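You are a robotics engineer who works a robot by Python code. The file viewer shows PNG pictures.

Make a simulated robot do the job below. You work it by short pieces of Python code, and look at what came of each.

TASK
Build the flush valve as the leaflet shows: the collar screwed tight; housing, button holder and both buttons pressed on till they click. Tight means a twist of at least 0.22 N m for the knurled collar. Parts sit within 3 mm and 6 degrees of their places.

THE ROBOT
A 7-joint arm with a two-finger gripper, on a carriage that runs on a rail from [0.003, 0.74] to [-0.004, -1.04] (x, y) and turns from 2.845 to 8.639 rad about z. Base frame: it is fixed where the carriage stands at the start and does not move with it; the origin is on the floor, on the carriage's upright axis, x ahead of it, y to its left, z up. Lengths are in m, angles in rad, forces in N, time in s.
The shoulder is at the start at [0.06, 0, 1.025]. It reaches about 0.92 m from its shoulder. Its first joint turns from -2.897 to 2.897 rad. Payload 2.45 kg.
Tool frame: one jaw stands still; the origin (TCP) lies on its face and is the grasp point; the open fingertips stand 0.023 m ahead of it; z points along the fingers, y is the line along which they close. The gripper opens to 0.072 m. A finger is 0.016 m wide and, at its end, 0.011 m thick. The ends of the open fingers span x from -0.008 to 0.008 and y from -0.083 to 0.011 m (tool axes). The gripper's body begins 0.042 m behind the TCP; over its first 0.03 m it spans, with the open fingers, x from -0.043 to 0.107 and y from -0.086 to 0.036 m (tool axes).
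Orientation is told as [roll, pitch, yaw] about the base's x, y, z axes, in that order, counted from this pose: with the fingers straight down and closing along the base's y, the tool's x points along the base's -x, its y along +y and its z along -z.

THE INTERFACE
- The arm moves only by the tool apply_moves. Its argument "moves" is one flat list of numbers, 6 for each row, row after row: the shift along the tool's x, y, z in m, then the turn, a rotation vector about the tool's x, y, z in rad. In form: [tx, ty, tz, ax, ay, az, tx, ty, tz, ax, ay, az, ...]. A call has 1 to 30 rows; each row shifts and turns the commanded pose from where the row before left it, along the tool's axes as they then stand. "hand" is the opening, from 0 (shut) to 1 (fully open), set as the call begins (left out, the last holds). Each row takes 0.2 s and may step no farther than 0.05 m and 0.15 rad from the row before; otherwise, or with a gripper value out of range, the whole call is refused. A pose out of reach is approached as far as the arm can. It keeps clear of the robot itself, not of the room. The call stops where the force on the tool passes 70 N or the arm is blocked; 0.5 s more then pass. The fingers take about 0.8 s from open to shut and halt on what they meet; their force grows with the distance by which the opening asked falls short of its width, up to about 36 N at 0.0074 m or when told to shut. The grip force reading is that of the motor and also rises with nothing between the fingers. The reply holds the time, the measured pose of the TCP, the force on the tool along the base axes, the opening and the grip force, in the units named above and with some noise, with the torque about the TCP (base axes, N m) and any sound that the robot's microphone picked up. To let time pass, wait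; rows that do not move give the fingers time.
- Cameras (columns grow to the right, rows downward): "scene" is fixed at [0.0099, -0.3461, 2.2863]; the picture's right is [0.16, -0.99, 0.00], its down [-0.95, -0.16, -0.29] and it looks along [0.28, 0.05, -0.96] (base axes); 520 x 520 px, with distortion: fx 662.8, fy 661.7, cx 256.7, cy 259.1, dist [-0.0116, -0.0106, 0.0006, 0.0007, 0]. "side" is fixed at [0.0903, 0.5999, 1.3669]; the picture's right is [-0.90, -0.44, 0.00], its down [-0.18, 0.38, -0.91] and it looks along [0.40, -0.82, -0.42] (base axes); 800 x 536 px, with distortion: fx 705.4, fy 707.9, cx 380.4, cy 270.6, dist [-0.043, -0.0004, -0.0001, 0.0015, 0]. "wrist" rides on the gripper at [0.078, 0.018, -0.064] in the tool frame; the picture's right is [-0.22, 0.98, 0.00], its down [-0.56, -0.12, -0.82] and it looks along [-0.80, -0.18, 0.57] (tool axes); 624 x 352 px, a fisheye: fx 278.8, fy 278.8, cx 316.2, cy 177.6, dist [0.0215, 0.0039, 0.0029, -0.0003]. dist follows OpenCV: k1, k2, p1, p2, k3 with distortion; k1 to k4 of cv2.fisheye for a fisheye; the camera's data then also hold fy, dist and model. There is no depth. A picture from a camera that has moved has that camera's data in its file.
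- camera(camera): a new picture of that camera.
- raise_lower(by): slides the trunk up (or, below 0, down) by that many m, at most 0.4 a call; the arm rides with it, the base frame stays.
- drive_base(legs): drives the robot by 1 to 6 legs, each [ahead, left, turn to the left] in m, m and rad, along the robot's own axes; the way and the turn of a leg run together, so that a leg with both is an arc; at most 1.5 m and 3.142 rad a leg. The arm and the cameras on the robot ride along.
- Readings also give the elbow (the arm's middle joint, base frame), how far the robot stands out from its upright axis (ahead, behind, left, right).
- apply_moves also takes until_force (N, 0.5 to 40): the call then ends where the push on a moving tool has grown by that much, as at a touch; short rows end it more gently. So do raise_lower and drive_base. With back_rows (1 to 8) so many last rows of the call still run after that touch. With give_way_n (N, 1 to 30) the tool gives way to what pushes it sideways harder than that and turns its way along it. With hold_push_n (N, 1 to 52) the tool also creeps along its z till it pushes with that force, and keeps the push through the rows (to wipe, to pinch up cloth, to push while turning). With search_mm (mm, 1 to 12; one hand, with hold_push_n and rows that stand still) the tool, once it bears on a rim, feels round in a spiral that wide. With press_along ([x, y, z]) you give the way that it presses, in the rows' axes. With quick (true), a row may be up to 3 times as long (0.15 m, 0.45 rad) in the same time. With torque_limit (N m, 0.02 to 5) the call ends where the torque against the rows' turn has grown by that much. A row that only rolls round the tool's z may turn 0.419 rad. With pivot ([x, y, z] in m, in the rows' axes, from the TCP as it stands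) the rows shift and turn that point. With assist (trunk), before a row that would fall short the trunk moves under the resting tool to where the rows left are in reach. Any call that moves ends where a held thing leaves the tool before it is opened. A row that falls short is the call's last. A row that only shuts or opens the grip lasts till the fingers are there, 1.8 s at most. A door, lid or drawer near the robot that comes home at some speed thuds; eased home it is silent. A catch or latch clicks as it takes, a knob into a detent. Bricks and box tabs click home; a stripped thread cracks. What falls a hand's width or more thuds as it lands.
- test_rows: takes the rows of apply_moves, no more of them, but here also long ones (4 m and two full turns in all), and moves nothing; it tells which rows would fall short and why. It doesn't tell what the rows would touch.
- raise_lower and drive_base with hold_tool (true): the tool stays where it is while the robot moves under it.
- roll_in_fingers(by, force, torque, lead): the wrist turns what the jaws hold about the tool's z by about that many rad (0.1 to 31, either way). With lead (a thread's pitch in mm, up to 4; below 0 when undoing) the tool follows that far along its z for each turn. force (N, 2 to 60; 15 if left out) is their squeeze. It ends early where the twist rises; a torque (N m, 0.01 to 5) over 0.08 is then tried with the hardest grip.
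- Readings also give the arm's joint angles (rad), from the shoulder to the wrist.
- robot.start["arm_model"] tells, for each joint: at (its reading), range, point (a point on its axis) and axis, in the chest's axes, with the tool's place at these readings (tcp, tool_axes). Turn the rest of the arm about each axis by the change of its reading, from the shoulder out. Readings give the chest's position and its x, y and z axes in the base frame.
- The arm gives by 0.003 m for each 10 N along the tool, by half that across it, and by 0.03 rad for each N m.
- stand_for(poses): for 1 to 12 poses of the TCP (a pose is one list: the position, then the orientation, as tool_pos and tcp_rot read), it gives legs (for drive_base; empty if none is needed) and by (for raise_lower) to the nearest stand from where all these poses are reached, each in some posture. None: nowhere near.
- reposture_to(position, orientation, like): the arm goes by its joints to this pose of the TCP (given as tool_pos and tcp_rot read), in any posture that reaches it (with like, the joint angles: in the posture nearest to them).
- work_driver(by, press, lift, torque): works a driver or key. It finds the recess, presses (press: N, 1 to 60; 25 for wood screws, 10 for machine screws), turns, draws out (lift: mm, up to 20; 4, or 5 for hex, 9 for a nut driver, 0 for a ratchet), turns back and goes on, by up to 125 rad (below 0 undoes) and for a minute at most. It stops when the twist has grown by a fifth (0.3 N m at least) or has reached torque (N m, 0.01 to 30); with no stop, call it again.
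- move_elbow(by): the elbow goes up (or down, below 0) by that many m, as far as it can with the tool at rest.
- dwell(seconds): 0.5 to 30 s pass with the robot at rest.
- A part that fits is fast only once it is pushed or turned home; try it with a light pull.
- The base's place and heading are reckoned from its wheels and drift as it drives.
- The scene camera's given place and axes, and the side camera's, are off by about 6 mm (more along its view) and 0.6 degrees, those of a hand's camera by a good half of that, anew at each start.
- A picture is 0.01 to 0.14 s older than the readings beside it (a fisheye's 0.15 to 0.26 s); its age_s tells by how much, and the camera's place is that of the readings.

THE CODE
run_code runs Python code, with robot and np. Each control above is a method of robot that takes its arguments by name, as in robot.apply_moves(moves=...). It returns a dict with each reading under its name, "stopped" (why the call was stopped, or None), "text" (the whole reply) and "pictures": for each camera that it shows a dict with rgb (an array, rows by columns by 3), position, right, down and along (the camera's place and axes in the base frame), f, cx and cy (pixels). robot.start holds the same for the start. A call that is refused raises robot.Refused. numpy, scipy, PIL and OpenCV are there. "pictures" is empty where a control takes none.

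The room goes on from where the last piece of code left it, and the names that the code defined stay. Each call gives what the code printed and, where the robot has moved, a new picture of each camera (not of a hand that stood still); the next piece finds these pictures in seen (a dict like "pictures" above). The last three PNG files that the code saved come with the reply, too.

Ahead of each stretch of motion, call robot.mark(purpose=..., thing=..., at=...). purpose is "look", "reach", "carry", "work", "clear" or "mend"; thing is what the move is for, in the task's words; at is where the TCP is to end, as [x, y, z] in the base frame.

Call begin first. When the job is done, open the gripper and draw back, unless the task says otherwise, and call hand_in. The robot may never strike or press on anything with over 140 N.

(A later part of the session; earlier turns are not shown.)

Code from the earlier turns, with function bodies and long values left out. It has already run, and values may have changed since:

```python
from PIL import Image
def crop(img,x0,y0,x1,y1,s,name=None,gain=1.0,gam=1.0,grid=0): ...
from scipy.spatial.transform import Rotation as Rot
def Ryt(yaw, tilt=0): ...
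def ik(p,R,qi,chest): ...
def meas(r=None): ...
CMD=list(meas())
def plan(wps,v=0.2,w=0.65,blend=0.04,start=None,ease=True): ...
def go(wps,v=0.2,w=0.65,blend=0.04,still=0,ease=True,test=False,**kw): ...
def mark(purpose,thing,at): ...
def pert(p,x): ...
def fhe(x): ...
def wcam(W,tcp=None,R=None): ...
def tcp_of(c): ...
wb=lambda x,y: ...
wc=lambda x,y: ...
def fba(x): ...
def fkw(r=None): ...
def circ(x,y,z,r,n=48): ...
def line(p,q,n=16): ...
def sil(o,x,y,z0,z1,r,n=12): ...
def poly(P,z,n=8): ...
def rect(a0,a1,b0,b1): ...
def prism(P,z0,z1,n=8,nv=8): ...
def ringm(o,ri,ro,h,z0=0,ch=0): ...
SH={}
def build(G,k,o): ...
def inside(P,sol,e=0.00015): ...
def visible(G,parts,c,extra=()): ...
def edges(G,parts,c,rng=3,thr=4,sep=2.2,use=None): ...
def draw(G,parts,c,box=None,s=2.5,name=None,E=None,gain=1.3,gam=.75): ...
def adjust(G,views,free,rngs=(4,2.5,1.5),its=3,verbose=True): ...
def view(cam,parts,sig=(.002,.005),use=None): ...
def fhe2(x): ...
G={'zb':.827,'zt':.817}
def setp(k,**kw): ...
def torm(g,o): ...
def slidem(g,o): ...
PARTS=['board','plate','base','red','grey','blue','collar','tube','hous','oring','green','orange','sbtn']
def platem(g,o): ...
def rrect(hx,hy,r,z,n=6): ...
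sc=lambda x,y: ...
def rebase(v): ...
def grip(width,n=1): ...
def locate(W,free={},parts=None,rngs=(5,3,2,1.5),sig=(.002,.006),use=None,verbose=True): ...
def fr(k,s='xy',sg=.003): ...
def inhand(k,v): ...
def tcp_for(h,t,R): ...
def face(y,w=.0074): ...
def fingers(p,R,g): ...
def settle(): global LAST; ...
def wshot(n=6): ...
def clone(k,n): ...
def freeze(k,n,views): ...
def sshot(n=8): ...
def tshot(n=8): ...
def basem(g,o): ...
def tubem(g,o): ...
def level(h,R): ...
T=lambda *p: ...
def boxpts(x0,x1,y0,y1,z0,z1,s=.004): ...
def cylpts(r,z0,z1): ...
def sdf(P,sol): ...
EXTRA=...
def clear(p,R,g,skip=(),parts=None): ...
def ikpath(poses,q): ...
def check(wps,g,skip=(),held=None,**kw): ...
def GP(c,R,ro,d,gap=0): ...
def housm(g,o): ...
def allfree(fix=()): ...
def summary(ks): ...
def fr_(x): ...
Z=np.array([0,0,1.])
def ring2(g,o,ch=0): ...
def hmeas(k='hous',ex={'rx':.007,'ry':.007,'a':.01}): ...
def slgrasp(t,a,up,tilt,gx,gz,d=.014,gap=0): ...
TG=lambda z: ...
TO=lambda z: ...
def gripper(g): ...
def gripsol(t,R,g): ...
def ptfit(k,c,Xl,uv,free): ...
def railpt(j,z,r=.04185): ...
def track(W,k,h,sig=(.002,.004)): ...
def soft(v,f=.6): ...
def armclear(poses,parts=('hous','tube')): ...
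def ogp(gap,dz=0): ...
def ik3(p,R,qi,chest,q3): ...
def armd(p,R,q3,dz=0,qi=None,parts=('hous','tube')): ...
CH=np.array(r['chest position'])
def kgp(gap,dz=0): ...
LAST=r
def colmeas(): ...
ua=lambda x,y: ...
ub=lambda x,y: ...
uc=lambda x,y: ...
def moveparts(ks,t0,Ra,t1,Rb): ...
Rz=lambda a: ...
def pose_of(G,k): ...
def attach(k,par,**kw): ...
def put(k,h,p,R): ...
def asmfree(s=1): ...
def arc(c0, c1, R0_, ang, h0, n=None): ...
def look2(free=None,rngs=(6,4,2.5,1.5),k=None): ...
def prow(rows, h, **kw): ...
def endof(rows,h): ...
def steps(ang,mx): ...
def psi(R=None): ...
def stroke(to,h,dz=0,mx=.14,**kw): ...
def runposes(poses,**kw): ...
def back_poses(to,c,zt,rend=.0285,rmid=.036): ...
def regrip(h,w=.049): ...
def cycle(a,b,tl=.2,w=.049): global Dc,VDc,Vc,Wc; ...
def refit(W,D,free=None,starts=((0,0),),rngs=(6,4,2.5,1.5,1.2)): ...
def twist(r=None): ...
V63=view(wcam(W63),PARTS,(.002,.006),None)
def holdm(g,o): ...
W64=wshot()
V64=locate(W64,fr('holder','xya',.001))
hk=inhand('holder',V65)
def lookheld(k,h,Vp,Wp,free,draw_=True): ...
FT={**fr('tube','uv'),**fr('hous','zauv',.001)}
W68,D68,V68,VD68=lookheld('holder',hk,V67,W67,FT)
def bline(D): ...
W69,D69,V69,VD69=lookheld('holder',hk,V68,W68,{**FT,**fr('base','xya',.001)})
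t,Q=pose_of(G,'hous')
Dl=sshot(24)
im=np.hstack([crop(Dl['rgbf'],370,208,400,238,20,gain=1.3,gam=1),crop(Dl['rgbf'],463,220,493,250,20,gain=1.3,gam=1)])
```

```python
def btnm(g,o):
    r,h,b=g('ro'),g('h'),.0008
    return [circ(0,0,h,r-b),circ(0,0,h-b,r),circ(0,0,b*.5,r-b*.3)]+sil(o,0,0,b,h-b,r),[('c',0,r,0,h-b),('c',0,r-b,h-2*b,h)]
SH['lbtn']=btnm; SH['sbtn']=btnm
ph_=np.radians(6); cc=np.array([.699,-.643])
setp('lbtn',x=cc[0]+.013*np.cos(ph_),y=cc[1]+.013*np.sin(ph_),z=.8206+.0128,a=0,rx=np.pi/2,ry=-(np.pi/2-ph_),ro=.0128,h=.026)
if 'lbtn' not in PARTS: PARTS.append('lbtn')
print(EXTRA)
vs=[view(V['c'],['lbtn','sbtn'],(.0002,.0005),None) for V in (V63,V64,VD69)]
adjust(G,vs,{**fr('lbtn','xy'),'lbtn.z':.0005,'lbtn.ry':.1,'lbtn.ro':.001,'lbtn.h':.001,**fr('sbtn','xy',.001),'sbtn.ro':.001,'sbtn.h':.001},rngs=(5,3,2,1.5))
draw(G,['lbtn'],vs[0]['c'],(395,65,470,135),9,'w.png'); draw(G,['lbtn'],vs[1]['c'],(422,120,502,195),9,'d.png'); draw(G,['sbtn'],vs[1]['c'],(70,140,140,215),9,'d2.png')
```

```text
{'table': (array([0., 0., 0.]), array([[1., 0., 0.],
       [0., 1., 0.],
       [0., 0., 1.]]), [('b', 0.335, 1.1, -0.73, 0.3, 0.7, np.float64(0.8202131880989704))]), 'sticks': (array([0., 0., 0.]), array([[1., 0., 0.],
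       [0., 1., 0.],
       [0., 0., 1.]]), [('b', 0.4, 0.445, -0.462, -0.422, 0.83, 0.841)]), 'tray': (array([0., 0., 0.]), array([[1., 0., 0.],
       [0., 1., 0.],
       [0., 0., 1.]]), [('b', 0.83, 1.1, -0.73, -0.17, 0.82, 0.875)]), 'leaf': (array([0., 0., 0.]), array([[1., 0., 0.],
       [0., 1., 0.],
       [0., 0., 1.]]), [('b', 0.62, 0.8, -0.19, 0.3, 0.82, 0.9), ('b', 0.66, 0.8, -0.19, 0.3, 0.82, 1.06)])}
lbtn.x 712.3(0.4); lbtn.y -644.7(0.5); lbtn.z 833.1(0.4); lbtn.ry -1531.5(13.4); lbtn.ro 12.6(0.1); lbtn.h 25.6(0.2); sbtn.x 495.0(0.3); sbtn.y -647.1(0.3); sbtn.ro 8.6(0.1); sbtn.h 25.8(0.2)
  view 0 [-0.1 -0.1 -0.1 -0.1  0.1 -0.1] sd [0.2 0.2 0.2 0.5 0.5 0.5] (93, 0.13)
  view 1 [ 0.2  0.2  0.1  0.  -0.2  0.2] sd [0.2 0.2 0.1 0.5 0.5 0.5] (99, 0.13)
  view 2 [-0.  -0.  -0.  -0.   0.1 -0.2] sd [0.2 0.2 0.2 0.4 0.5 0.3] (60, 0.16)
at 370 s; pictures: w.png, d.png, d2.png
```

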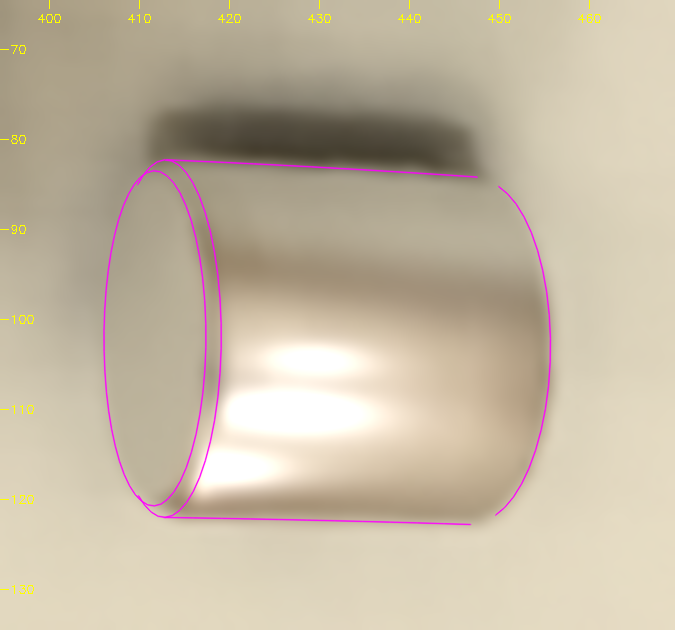

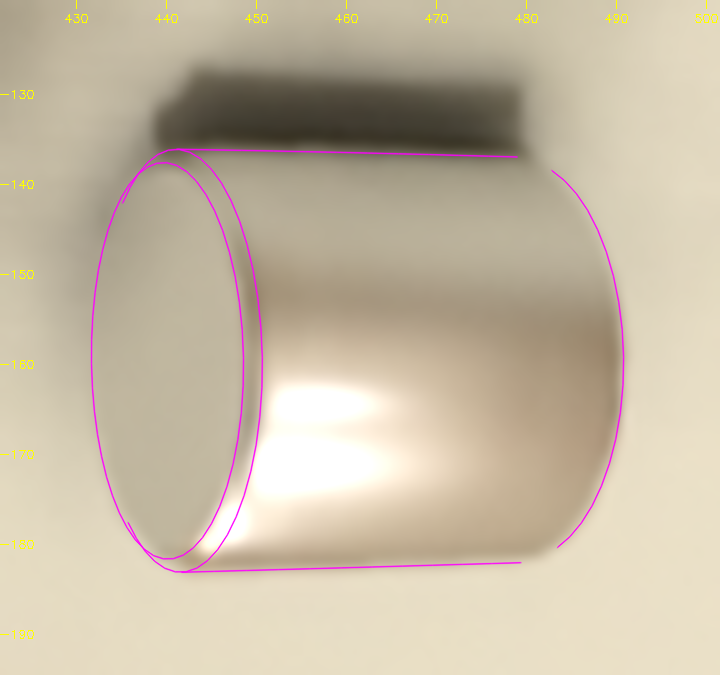

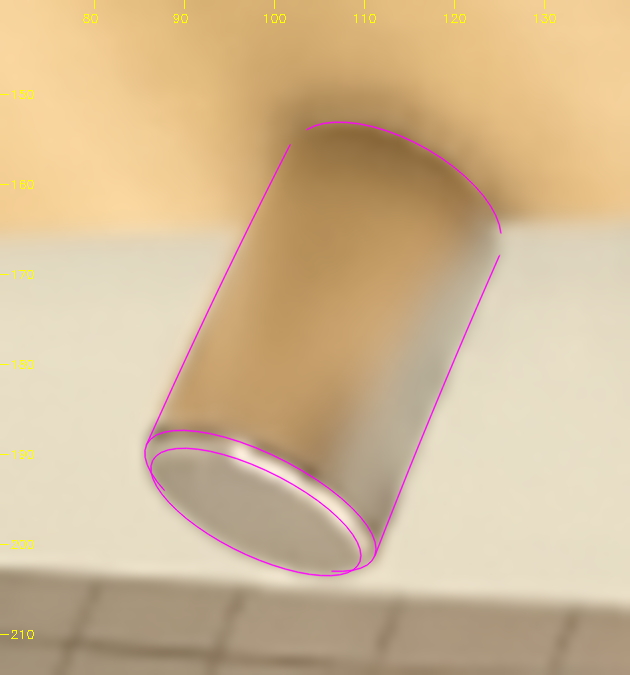

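```python
def lgrasp(t0,gap=.001,utop=None):
    t,Q=pose_of(G,'lbtn'); u=Q[:,2]; ya=np.degrees(np.arctan2(-u[1],-u[0])); R=Ryt(ya,-t0); a=np.radians(t0)
    ut=np.array([np.cos(a),0,-np.sin(a)]); wt=np.array([np.sin(a),0,np.cos(a)])
    w=wt@[.008,0,.023]-(.0126-.004); ulow=ut@[-.008,0,.023]; utop=ulow-.0015+.0142
    top=ut*utop+wt*w+[0,-.0126-gap,0]
    return t+u*G['lbtn.h']-R@top,R
for t0 in (15,18,21,24,27):
    p,R=lgrasp(t0); print(t0,p.round(4),clear(p,R,.04,skip=('lbtn',)))
th,Qh=pose_of(G,'holder'); cupL=th+Qh@[0,G['holder.yl'],G['holder.h1']]; cupS=th+Qh@[0,G['holder.ys'],G['holder.h1']]; print(cupL,cupS)
t0=21; p,R=lgrasp(t0,gap=-.0005); t,Q=pose_of(G,'lbtn'); hb=(R.T@(t-p),R.T@Q); print(hb[0])
def treach(p,R):
    d=CMD[1].T@(p-CMD[0]); w=Rot.from_matrix(CMD[1].T@R).as_rotvec(); return robot.test_rows(moves=[float(x) for x in np.r_[d,w]])['text']
for ya in (-120,-100,-80,-60,60,80,110):
    Rp=Ryt(ya,90-t0); pp=tcp_for(hb,cupL,Rp); q,e=ik(pp,Rp,np.array(LAST['joint angles'])*[1,1,1,1,1,1,0],CH)
    print(ya,pp.round(3),clear(pp,Rp,.025,skip=('lbtn',)),q.round(2),round(e,4))
```

```text
15 [ 0.6852 -0.6322  0.8488] [(4.3, 'table', 'fix'), (13.8, 'board', 'fix'), (68.1, 'sbtn', 'cam')]
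18 [ 0.6842 -0.6322  0.8489] [(4.3, 'table', 'fix'), (13.5, 'board', 'fix'), (63.0, 'sbtn', 'cam')]
21 [ 0.6832 -0.6323  0.8489] [(4.3, 'table', 'fix'), (13.1, 'board', 'fix'), (58.6, 'sbtn', 'cam')]
24 [ 0.6822 -0.6323  0.8488] [(4.3, 'table', 'fix'), (12.6, 'board', 'fix'), (55.1, 'sbtn', 'cam')]
27 [ 0.6813 -0.6323  0.8487] [(4.3, 'table', 'fix'), (12.2, 'board', 'fix'), (52.7, 'sbtn', 'cam')]
[ 0.467  -0.2662  1.057 ] [ 0.4595 -0.2944  1.0568]
[-0.0211 -0.0121  0.0249]
-120 [ 0.47  -0.286  1.086] [(1.3, 'holder', 'mov'), (17.2, 'tube', 'fix'), (49.9, 'hous', 'fix')] [ 0.11  0.25 -0.14  2.36  1.25  1.35  0.2 ] 0.0001
-100 [ 0.476 -0.284  1.086] [(1.3, 'holder', 'mov'), (17.7, 'tube', 'mov'), (49.9, 'hous', 'fix')] [ 0.16  0.36 -0.1   2.16  0.83  1.61  0.16] 0.0001
-80 [ 0.482 -0.28   1.086] [(1.3, 'holder', 'mov'), (16.9, 'tube', 'mov'), (50.0, 'hous', 'fix')] [ 0.16  0.47 -0.05  1.95  0.47  1.88  0.05] 0.0001
-60 [ 0.485 -0.274  1.086] [(1.3, 'holder', 'fix'), (16.7, 'tube', 'mov'), (50.1, 'hous', 'mov')] [ 0.14  0.58  0.01  1.75  0.1   2.15 -0.12] 0.0001
60 [ 0.464 -0.246  1.086] [(1.3, 'holder', 'fix'), (16.8, 'tube', 'mov'), (49.9, 'hous', 'mov')] [-0.65  0.67 -0.26  1.6  -1.46  2.44 -1.53] 0.0004
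80 [ 0.458 -0.249  1.086] [(1.3, 'holder', 'fix'), (16.8, 'tube', 'fix'), (49.9, 'hous', 'mov')] [-0.72  0.57 -0.21  1.78 -1.46  2.11 -1.37] 0.0002
110 [ 0.45  -0.256  1.086] [(1.4, 'holder', 'mov'), (16.7, 'tube', 'fix'), (50.0, 'hous', 'mov')] [-0.78  0.41 -0.14  2.08 -1.6   1.69 -1.16] 0.0001
at 370 s; pictures: none, as the robot has not moved
```

```python
t0=27; pg,Rg=lgrasp(t0); ppre=pg+Z*.04+Rg@[0,.006,0]
mark('clear','button holder',CMD[0]+Z*.045)
runposes([(CMD[0]+CMD[1]@[0,.0007,0],CMD[1])],hand=.057/.072)
wps=[(CMD[0]+CMD[1]@[0,.0065,-.004],None),(CMD[0]+CMD[1]@[0,.007,-.047],None)]
P=plan(wps,v=.07,blend=.002,ease=False)
P+=plan([(np.array([.50,-.37,1.11]),Ryt(55,-6)),(ppre+[-.02,.03,.06],Ryt(8,-t0)),(ppre,Rg)],v=.2,blend=.04,start=P[-1])
print([clear(p,R,.057)[0][0] for p,R in P])
mark('reach','large button',ppre)
runposes(P)
W70=wshot(10); D70=sshot()
V70=view(wcam(W70),PARTS,(.002,.006),None); VD70=view(D70,PARTS,(.0002,.0003),None)
adjust(G,[V70,VD70],{**fr('lbtn','xy',.001),'lbtn.ry':.03},rngs=(6,4,2.5,1.5))
inhand('lbtn',V70); p,R=tcp_of(V70['c']); print((p-CMD[0])*1e3)
draw(G,PARTS,V70['c'],(230,0,350,110),8,'w.png')
crop(W70['rgbf'],230,0,350,110,8,'d.png',gain=1.4,gam=.8)
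draw(G,PARTS,VD70['c'],(385,150,460,240),10,'d2.png')
```

```text
tool_pos: [0.4428, -0.2736, 1.066] | tcp_rot: [-0.005, -0.001, 1.317] | wrist_force: [-0.8, 0.7, -1.1] | moment: [-0.02, -0.02, 0.01] | finger_gap: 0.0573 | grasp_force: 0.1 | joint angles: [-0.398, 0.199, -0.216, 2.051, -0.227, 1.044, -1.452] | joints allow a turn about the tool's z of: [6.283, -1.571] | chest position: [-0.0016, -0.354, 1.0294]
   meas-cmd mm [-0.8 -0.6  1.2] deg [-0.09  0.02  0.11]
[6.4, 9.5, 13.9, 23.4, 21.3, 19.8, 28.0, 58.3, 88.8, 119.9, 146.9, 172.6, 154.9, 135.3, 109.3, 82.9, 55.8, 34.2, 24.5]
tool_pos: [0.681, -0.6291, 0.8901] | tcp_rot: [0.001, -0.467, 0.038] | wrist_force: [0.2, 0.7, -0.5] | moment: [-0.01, -0.04, 0.03] | finger_gap: 0.0573 | grasp_force: 0.0 | joint angles: [0.29, 0.941, -0.316, 1.4, 0.754, 0.679, -1.379] | joints allow a turn about the tool's z of: [4.712, -2.967] | chest position: [-0.0017, -0.354, 1.0294]
   meas-cmd mm [-0.1 -2.8  1.4] deg [ 0.04  0.24 -0.05]
lbtn.x 712.7(0.3); lbtn.y -644.5(0.3); lbtn.ry -1544.2(7.8)
  view 0 [ 1.2  0.2  0.4  1.8 -1.9 -0.6] sd [0.5 0.7 0.8 4.2 4.5 4.3] (64, 0.13)
  view 1 [ 0.  -0.   0.1 -0.3 -0.  -0. ] sd [0.2 0.2 0.2 0.2 0.3 0.2] (471, 0.12)
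in hand [ -0.53 -17.24  64.83] axis [ 0.892   0.0112 -0.4519] xdir [ 0.0089 -0.9999 -0.0074]
[ 1.1779 -2.2417  2.1109]
at 375 s; pictures: scene, wrist, side, w.png, d.png, d2.png
```

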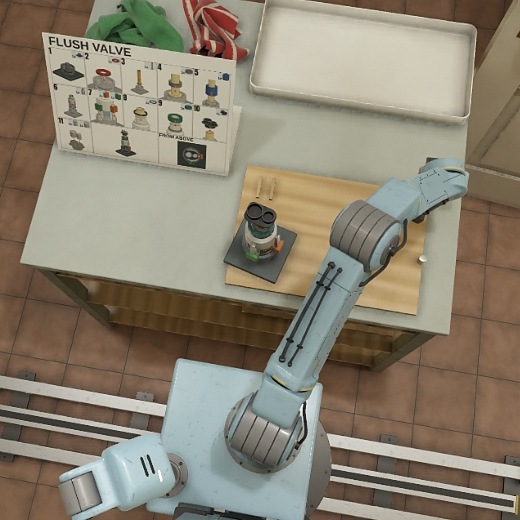

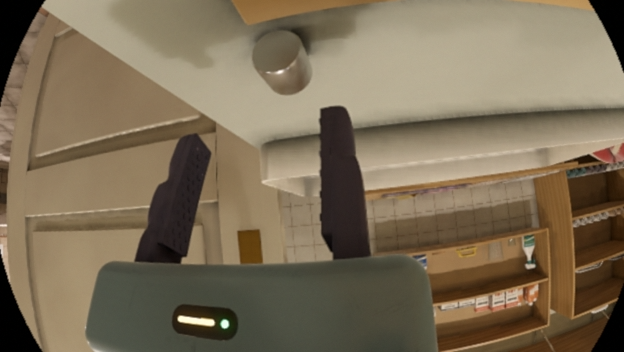

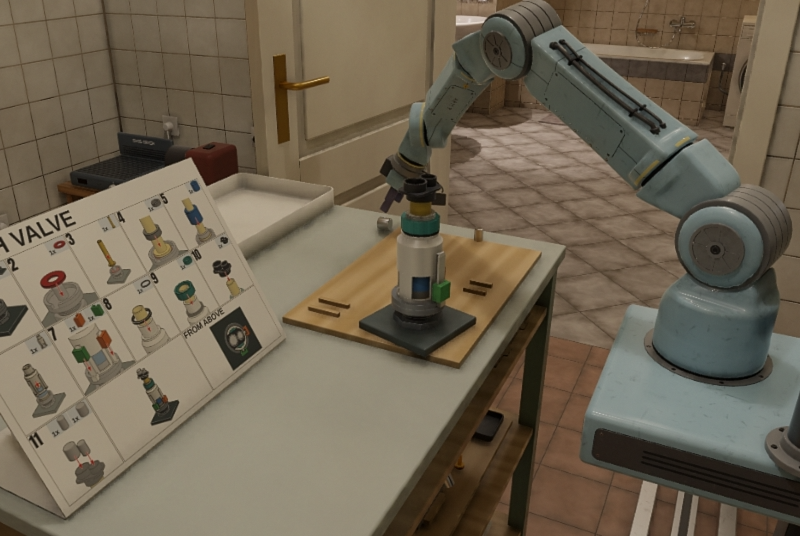

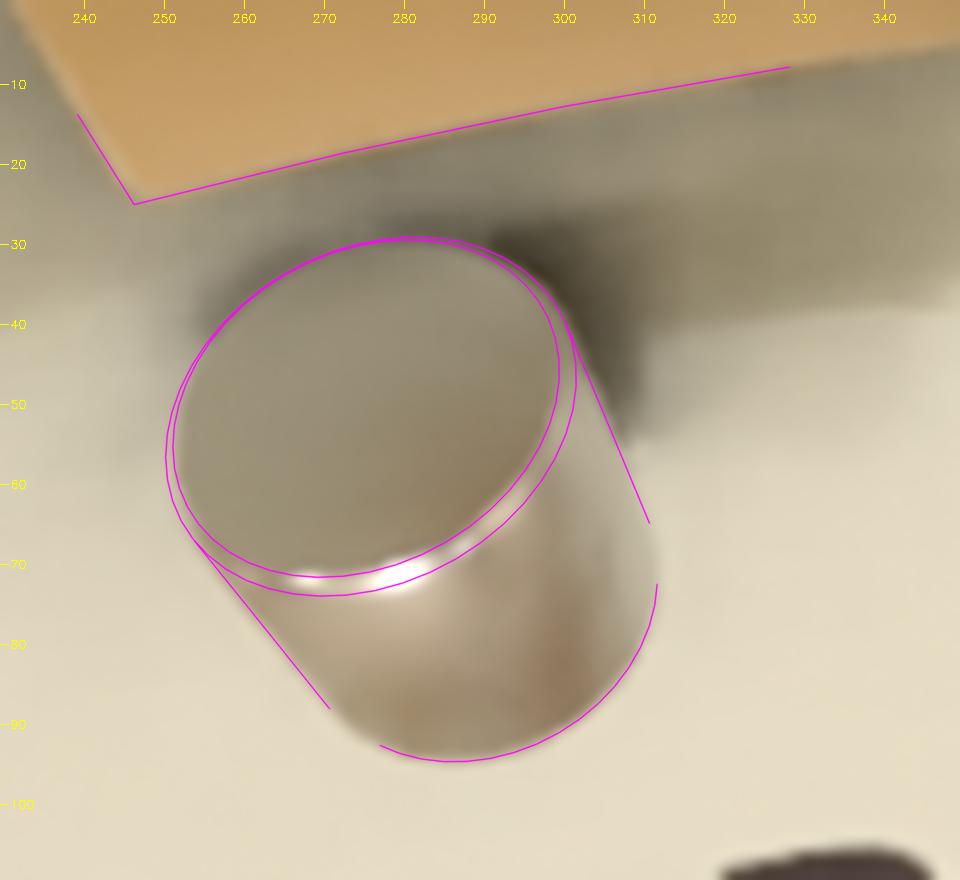

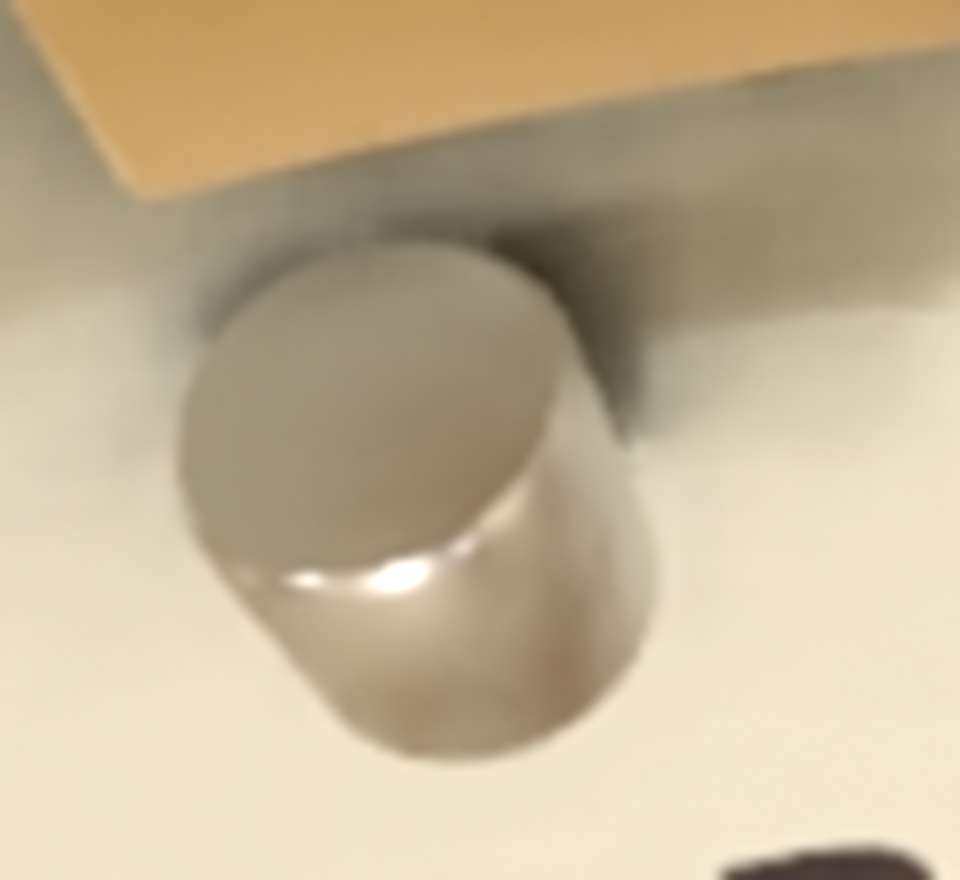

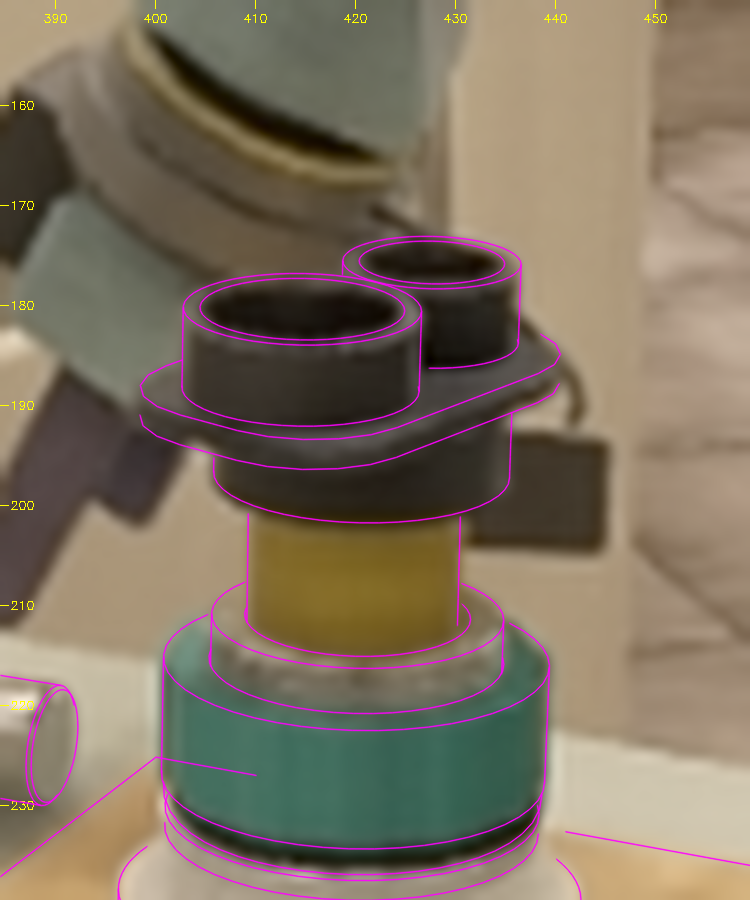

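```python
soft(V70,.6)
pg,Rg=lgrasp(t0,gap=.002)
mark('reach','large button',pg)
go([(pg+Z*.014+Rg@[0,.003,0],Rg),(pg,Rg)],v=.045,blend=.004,hand=.042/.072)
W71=wshot(); V71=locate(W71,{**fr('lbtn','xy',.001),'lbtn.ry':.02}); hb=inhand('lbtn',V71)
pd,_=lgrasp(t0,gap=.0003); p,R=tcp_of(V71['c']); print('to go',(pd-p)*1e3)
draw(G,PARTS,V71['c'],(200,40,380,200),5,'w.png')
```

```text
vis-cmd [ 1.2 -2.2  2.1] [ 0.14  0.13 -0.08]
tool_pos: [0.6806, -0.6319, 0.8469] | tcp_rot: [0.001, -0.466, 0.03] | wrist_force: [-0.5, -0.2, -1.2] | moment: [0.01, 0.02, 0.0] | finger_gap: 0.0419 | grasp_force: 0.0 | joint angles: [0.325, 1.002, -0.257, 1.403, 0.819, 0.592, -1.415] | joints allow a turn about the tool's z of: [4.712, -2.967] | chest position: [-0.0016, -0.354, 1.0294]
   meas-cmd mm [-1.2 -1.1 -1.8] deg [0.04 0.3  0.22]
lbtn.x 712.3(0.8); lbtn.y -645.0(0.5); lbtn.ry -1536.1(14.6)
  view 0 [ 0.5  0.7  1.   1.7 -2.9 -3.1] sd [1.  0.6 0.6 2.6 4.5 4.4] (57, 0.23)
in hand [-20.66 -14.4   27.34] axis [ 0.892  -0.0074 -0.452 ] xdir [-0.0077 -1.      0.0011]
to go [ 0.267  -1.6818  0.4342]
at 377 s; pictures: scene, wrist, side, w.png
```

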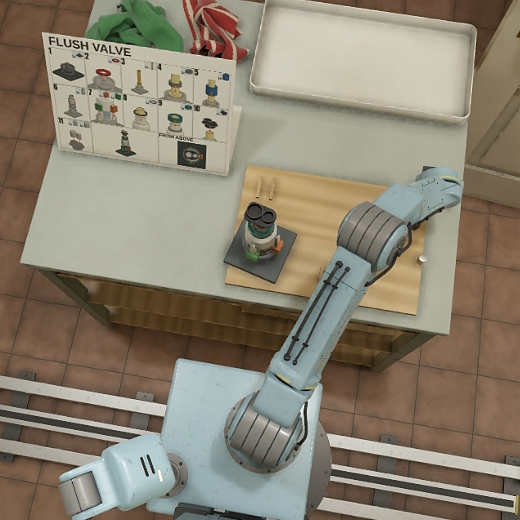

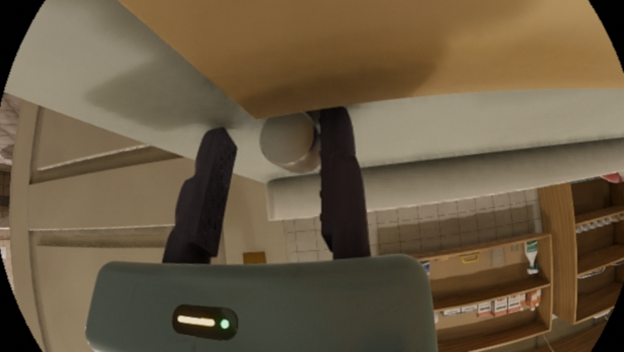

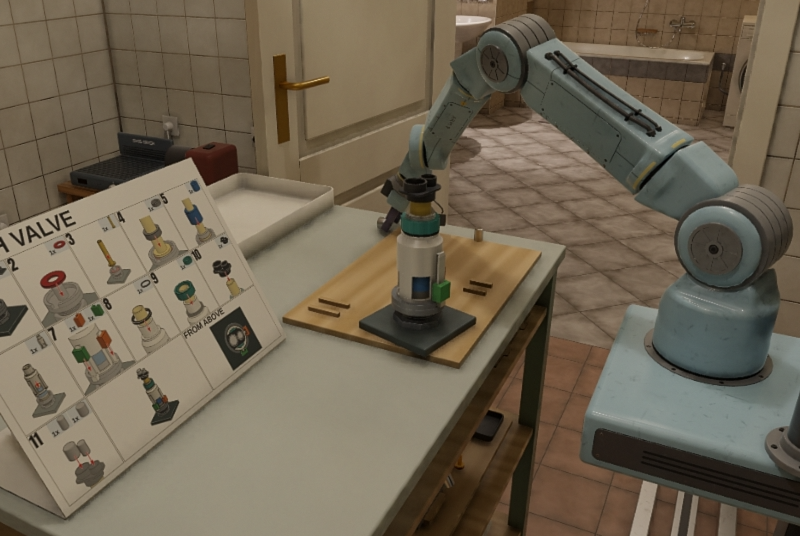

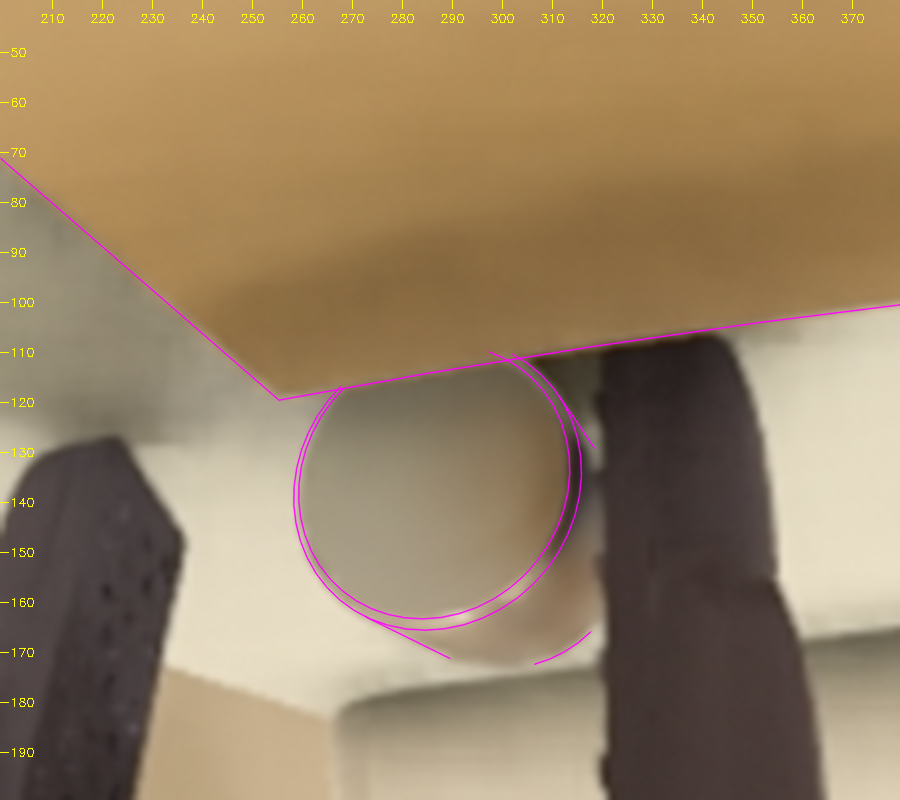

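```python
mark('reach','large button',CMD[0])
runposes([(CMD[0]+[.0002,-.0013,0.0002],CMD[1])]*2,hand=.0185/.072)
hb=(np.array([-.0208,-.0119,.0273]),hb[1])
Rp=level(hb,Ryt(-95,90-t0))
pp=tcp_for(hb,cupL+Z*(.0115+.010),Rp)
wps=[(CMD[0]+Z*.045,None),(np.array([.58,-.50,1.03]),Ryt(-50,20)),(pp+[.012,-.06,.018],Ryt(-90,58)),(pp+Z*.008,Rp),(pp,Rp)]
P=plan(wps,w=.65,blend=.035)
print([clear(p,R,.025,skip=('lbtn',))[0][0] for p,R in P]); print([(p+R@hb[0]).round(3).tolist() for p,R in P][-7:])
go(wps,w=.65,blend=.035,test=True)
if LAST['grasp_force']>20 and .022<LAST['finger_gap']<.026:
    mark('carry','large button',pp)
    runposes(P)
    W72=wshot(10); D72=sshot()
    put('lbtn',hb,*meas()); oth=[p for p in PARTS if p!='lbtn']
    V72=view(wcam(W72),PARTS,(.002,.006),oth); VD72=view(D72,PARTS,(.0002,.0003),oth)
    adjust(G,[V72,VD72],fr('holder','xya',.001),rngs=(8,5,3,2,1.5))
    put('lbtn',hb,*tcp_of(V72['c']))
    draw(G,PARTS,V72['c'],(220,30,380,190),6,'w.png')
    draw(G,PARTS,VD72['c'],(385,130,460,220),10,'d.png')
```

```text
tool_pos: [0.6805, -0.6324, 0.8482] | tcp_rot: [0.001, -0.466, 0.03] | wrist_force: [0.0, 0.3, 0.7] | moment: [-0.01, 0.01, -0.02] | finger_gap: 0.025 | grasp_force: 15.7 | joint angles: [0.326, 1.004, -0.258, 1.4, 0.817, 0.593, -1.415] | joints allow a turn about the tool's z of: [4.712, -2.967] | chest position: [-0.0016, -0.354, 1.0294]
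   meas-cmd mm [-1.5 -0.3 -0.7] deg [0.04 0.3  0.22]
[14.2, 31.6, 48.8, 61.7, 75.5, 89.8, 104.5, 119.1, 133.4, 148.2, 159.0, 156.4, 153.2, 145.3, 119.0, 93.4, 70.7, 54.0, 40.5, 35.1, 29.8, 23.2]
[[0.518, -0.409, 1.051], [0.505, -0.384, 1.065], [0.492, -0.36, 1.078], [0.481, -0.332, 1.089], [0.472, -0.298, 1.09], [0.468, -0.27, 1.085], [0.467, -0.266, 1.079]]
22 every row is in reach
at 378 s; pictures: scene, wrist, side
```

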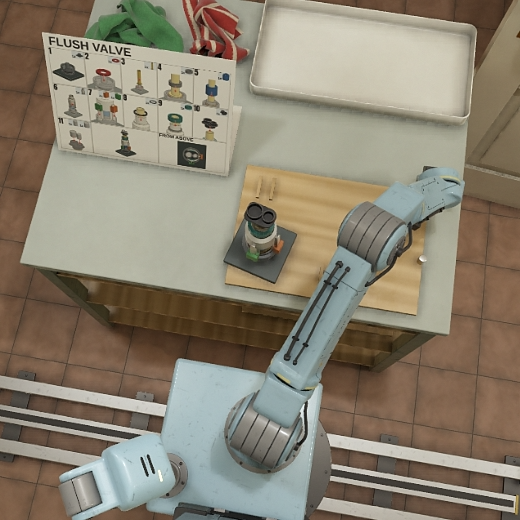

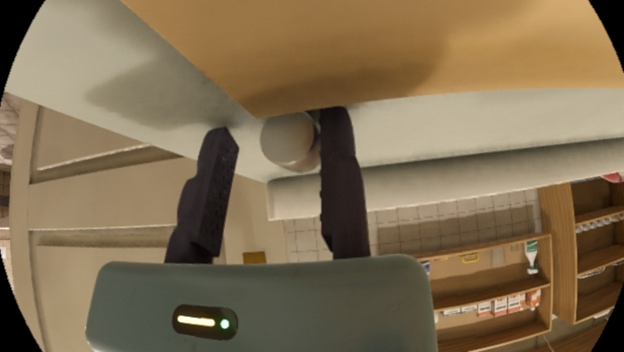

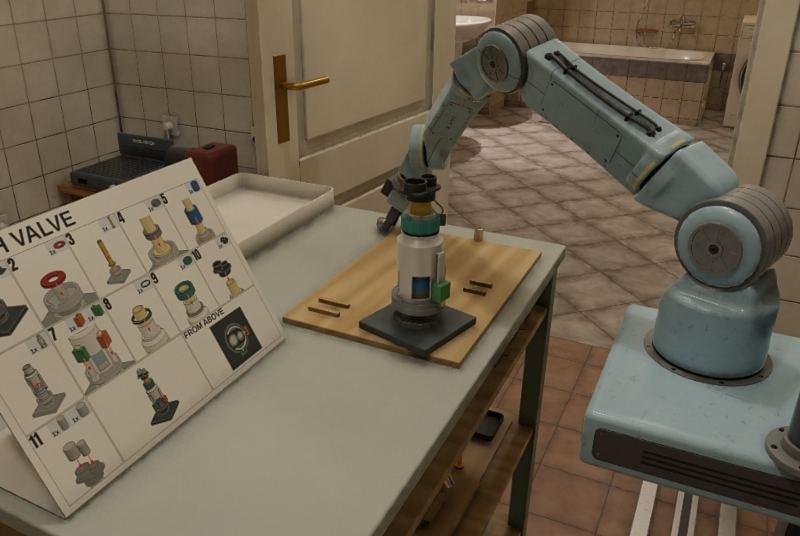

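```python
W71b=wshot(); print(LAST['finger_gap'],LAST['grasp_force'])
put('lbtn',hb,*tcp_of(wcam(W71b,tcp_of(V71['c'])[0]+W71b['tcp']-W71['tcp'],tcp_of(V71['c'])[1])))
V71b=locate(W71b,{**fr('lbtn','xyz',.001),'lbtn.ry':.01}); inhand('lbtn',V71b)
draw(G,PARTS,V71b['c'],(200,40,380,200),5,'d2.png')
if LAST['grasp_force']>20 and .022<LAST['finger_gap']<.026:
    mark('carry','large button',pp)
    runposes(P)
    W72=wshot(10); D72=sshot()
    put('lbtn',hb,*meas()); oth=[p for p in PARTS if p!='lbtn']
    V72=view(wcam(W72),PARTS,(.002,.006),oth); VD72=view(D72,PARTS,(.0002,.0003),oth)
    adjust(G,[V72,VD72],fr('holder','xya',.001),rngs=(8,5,3,2,1.5))
    put('lbtn',hb,*tcp_of(V72['c']))
    draw(G,PARTS,V72['c'],(220,30,380,190),6,'w.png')
    draw(G,PARTS,VD72['c'],(385,130,460,220),10,'d.png')
```

```text
0.0241 24.3
lbtn.x 712.6(0.9); lbtn.y -642.8(0.5); lbtn.z 834.5(0.4); lbtn.ry -1533.4(9.2)
  view 0 [ 0.   0.2  0.4  1.9 -3.  -3.3] sd [1.4 0.7 0.7 2.8 4.6 4.6] (39, 0.2)
in hand [-21.79 -11.12  27.02] axis [ 0.8919 -0.0102 -0.4521] xdir [-0.0104 -0.9999  0.0022]
tool_pos: [0.4766, -0.282, 1.108] | tcp_rot: [-0.025, 1.095, -1.686] | wrist_force: [0.4, 0.8, 0.0] | moment: [0.01, -0.02, 0.0] | finger_gap: 0.0241 | grasp_force: 24.6 | joint angles: [-0.515, 0.469, -0.93, 2.068, 0.625, 2.04, -0.017] | joints allow a turn about the tool's z of: [3.665, -3.316] | chest position: [-0.0015, -0.354, 1.0298]
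   meas-cmd mm [-1.1  0.1 -1.3] deg [-0.36  0.27 -0.32]
holder.x 463.6(0.3); holder.y -280.2(0.5); holder.a -267.7(10.8)
  view 0 [ 0.1  0.6 -0.4  1.5  0.6 -1.8] sd [0.5 0.8 0.6 2.2 1.7 1.8] (167, 0.2)
  view 1 [ 0.  -0.   0.1 -0.2 -0.   0. ] sd [0.2 0.2 0.2 0.2 0.3 0.2] (432, 0.12)
at 384 s; pictures: scene, wrist, side, d2.png, w.png, d.png
```

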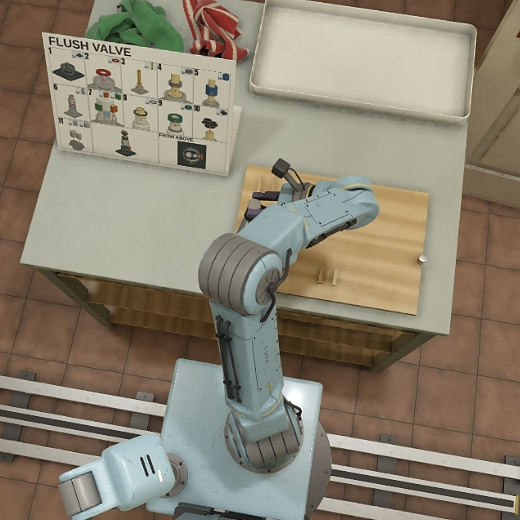

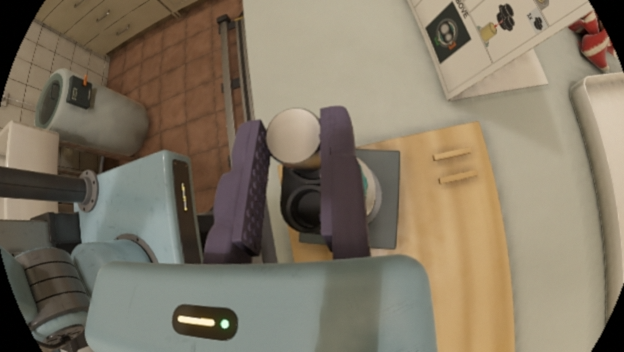

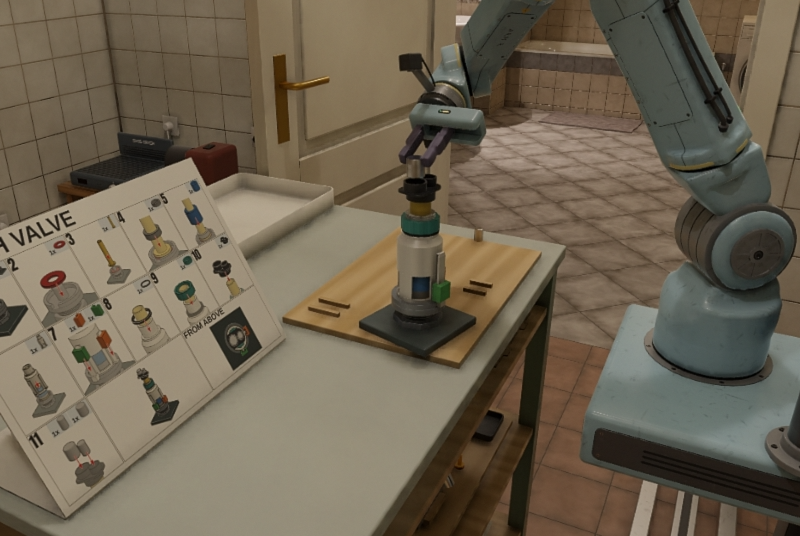

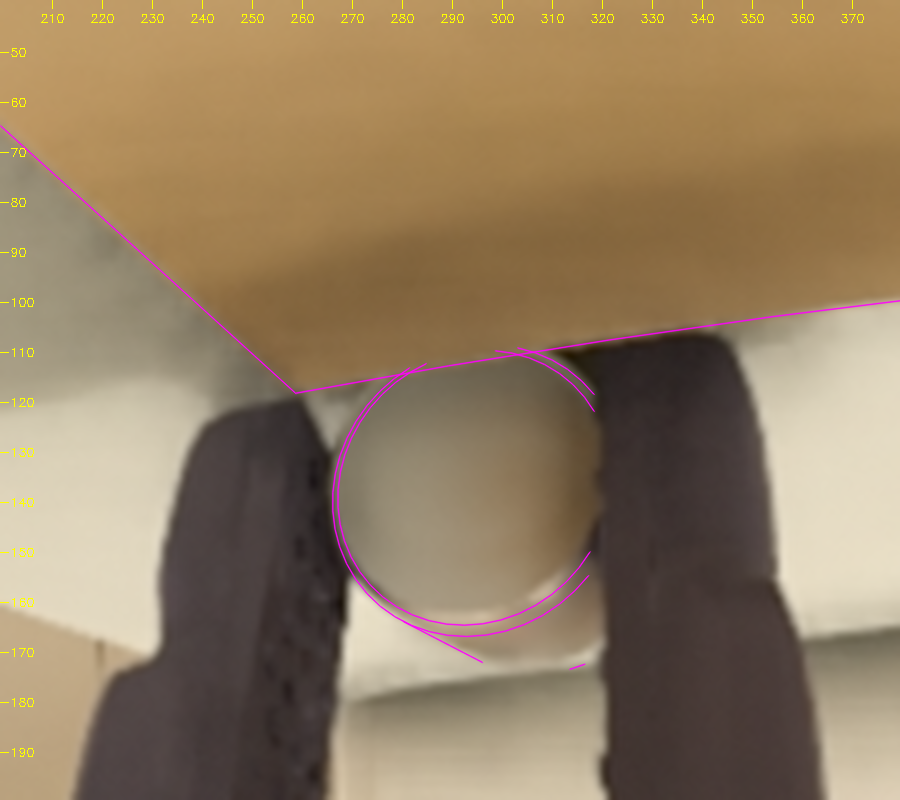

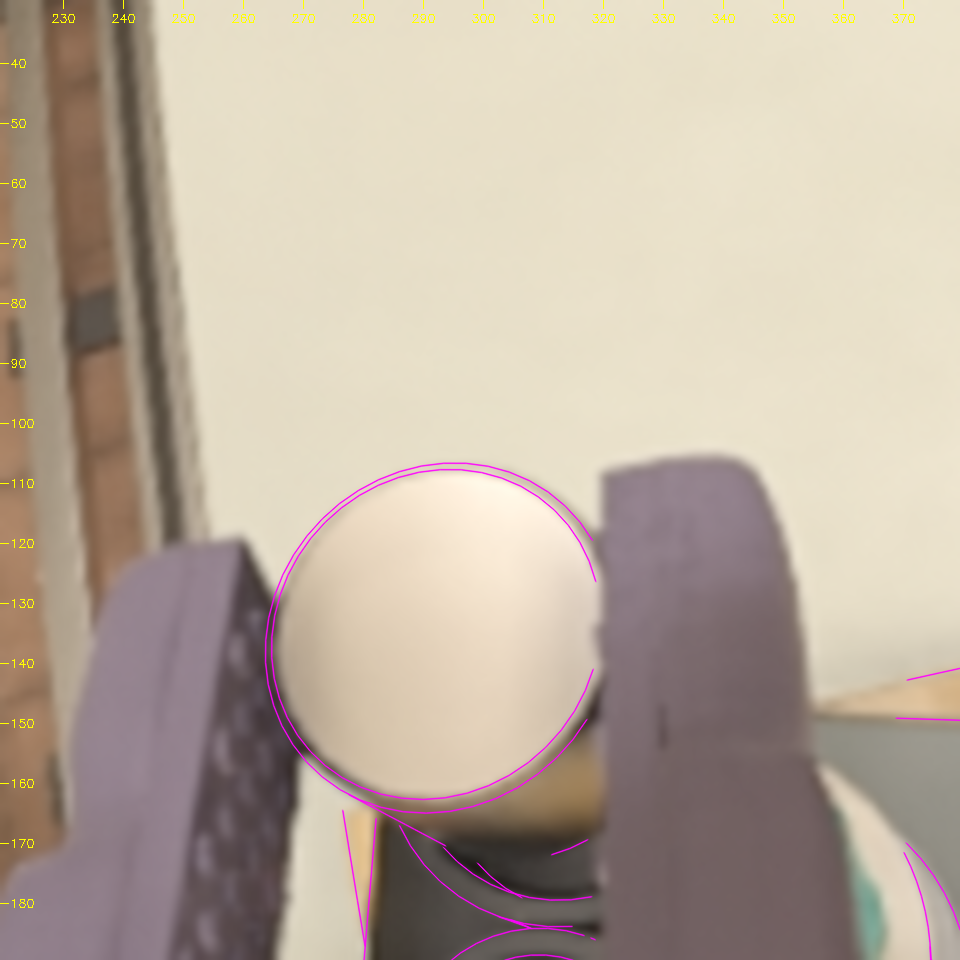

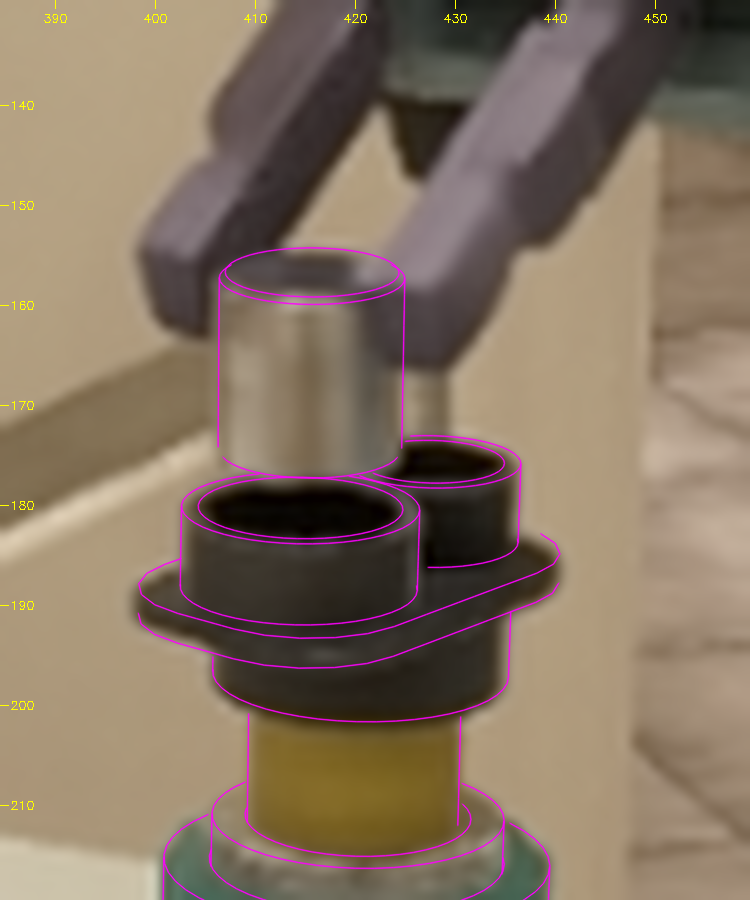

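```python
def cupoff(k,yk):
    th,Qh=pose_of(G,'holder'); cup=th+Qh@[0,G['holder.'+yk],G['holder.h2']]; t,Q=pose_of(G,k)
    print('button-cup rim mm',((t-cup)*1e3).round(2),'axis',Q[:,2].round(4),'cup',cup); return t-cup,cup
G['lbtn.z']-=.0008; G['lbtn.x']+=.0003
V72=view(V72['c'],PARTS,(.001,.004),None); VD72=view(D72,PARTS,(.0002,.0003),None)
FB=lambda k:{**fr('holder','xya',.001),**fr(k,'xyz',.001),k+'.rx':.012,k+'.ry':.012}
adjust(G,[V72,VD72],FB('lbtn'),rngs=(2.5,1.5,1.2))
hb=inhand('lbtn',V72); off,cup=cupoff('lbtn','yl')
draw(G,PARTS,V72['c'],(240,90,410,260),6,'w.png')
draw(G,PARTS,VD72['c'],(385,130,460,220),10,'d.png')
```

```text
holder.x 463.7(0.3); holder.y -280.2(0.4); holder.a -272.8(11.2); lbtn.x 466.3(0.4); lbtn.y -265.6(0.4); lbtn.z 1076.3(0.4); lbtn.rx -5.2(8.4); lbtn.ry 5.3(10.7)
  view 0 [ 0.1  0.  -0.  -0.2  0.1 -0.2] sd [0.4 0.6 0.6 1.6 1.3 1.6] (180, 0.17)
  view 1 [ 0.  -0.   0.1 -0.2 -0.1  0. ] sd [0.2 0.2 0.2 0.2 0.3 0.2] (456, 0.08)
in hand [-21.23 -11.51  27.66] axis [ 0.8907 -0.0074 -0.4544] xdir [-0.0079 -1.      0.0009]
button-cup rim mm [-1.37  1.06  7.73] axis [0.0053 0.0052 1.    ] cup [ 0.4676 -0.2666  1.0686]
at 384 s; pictures: w.png, d.png
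```

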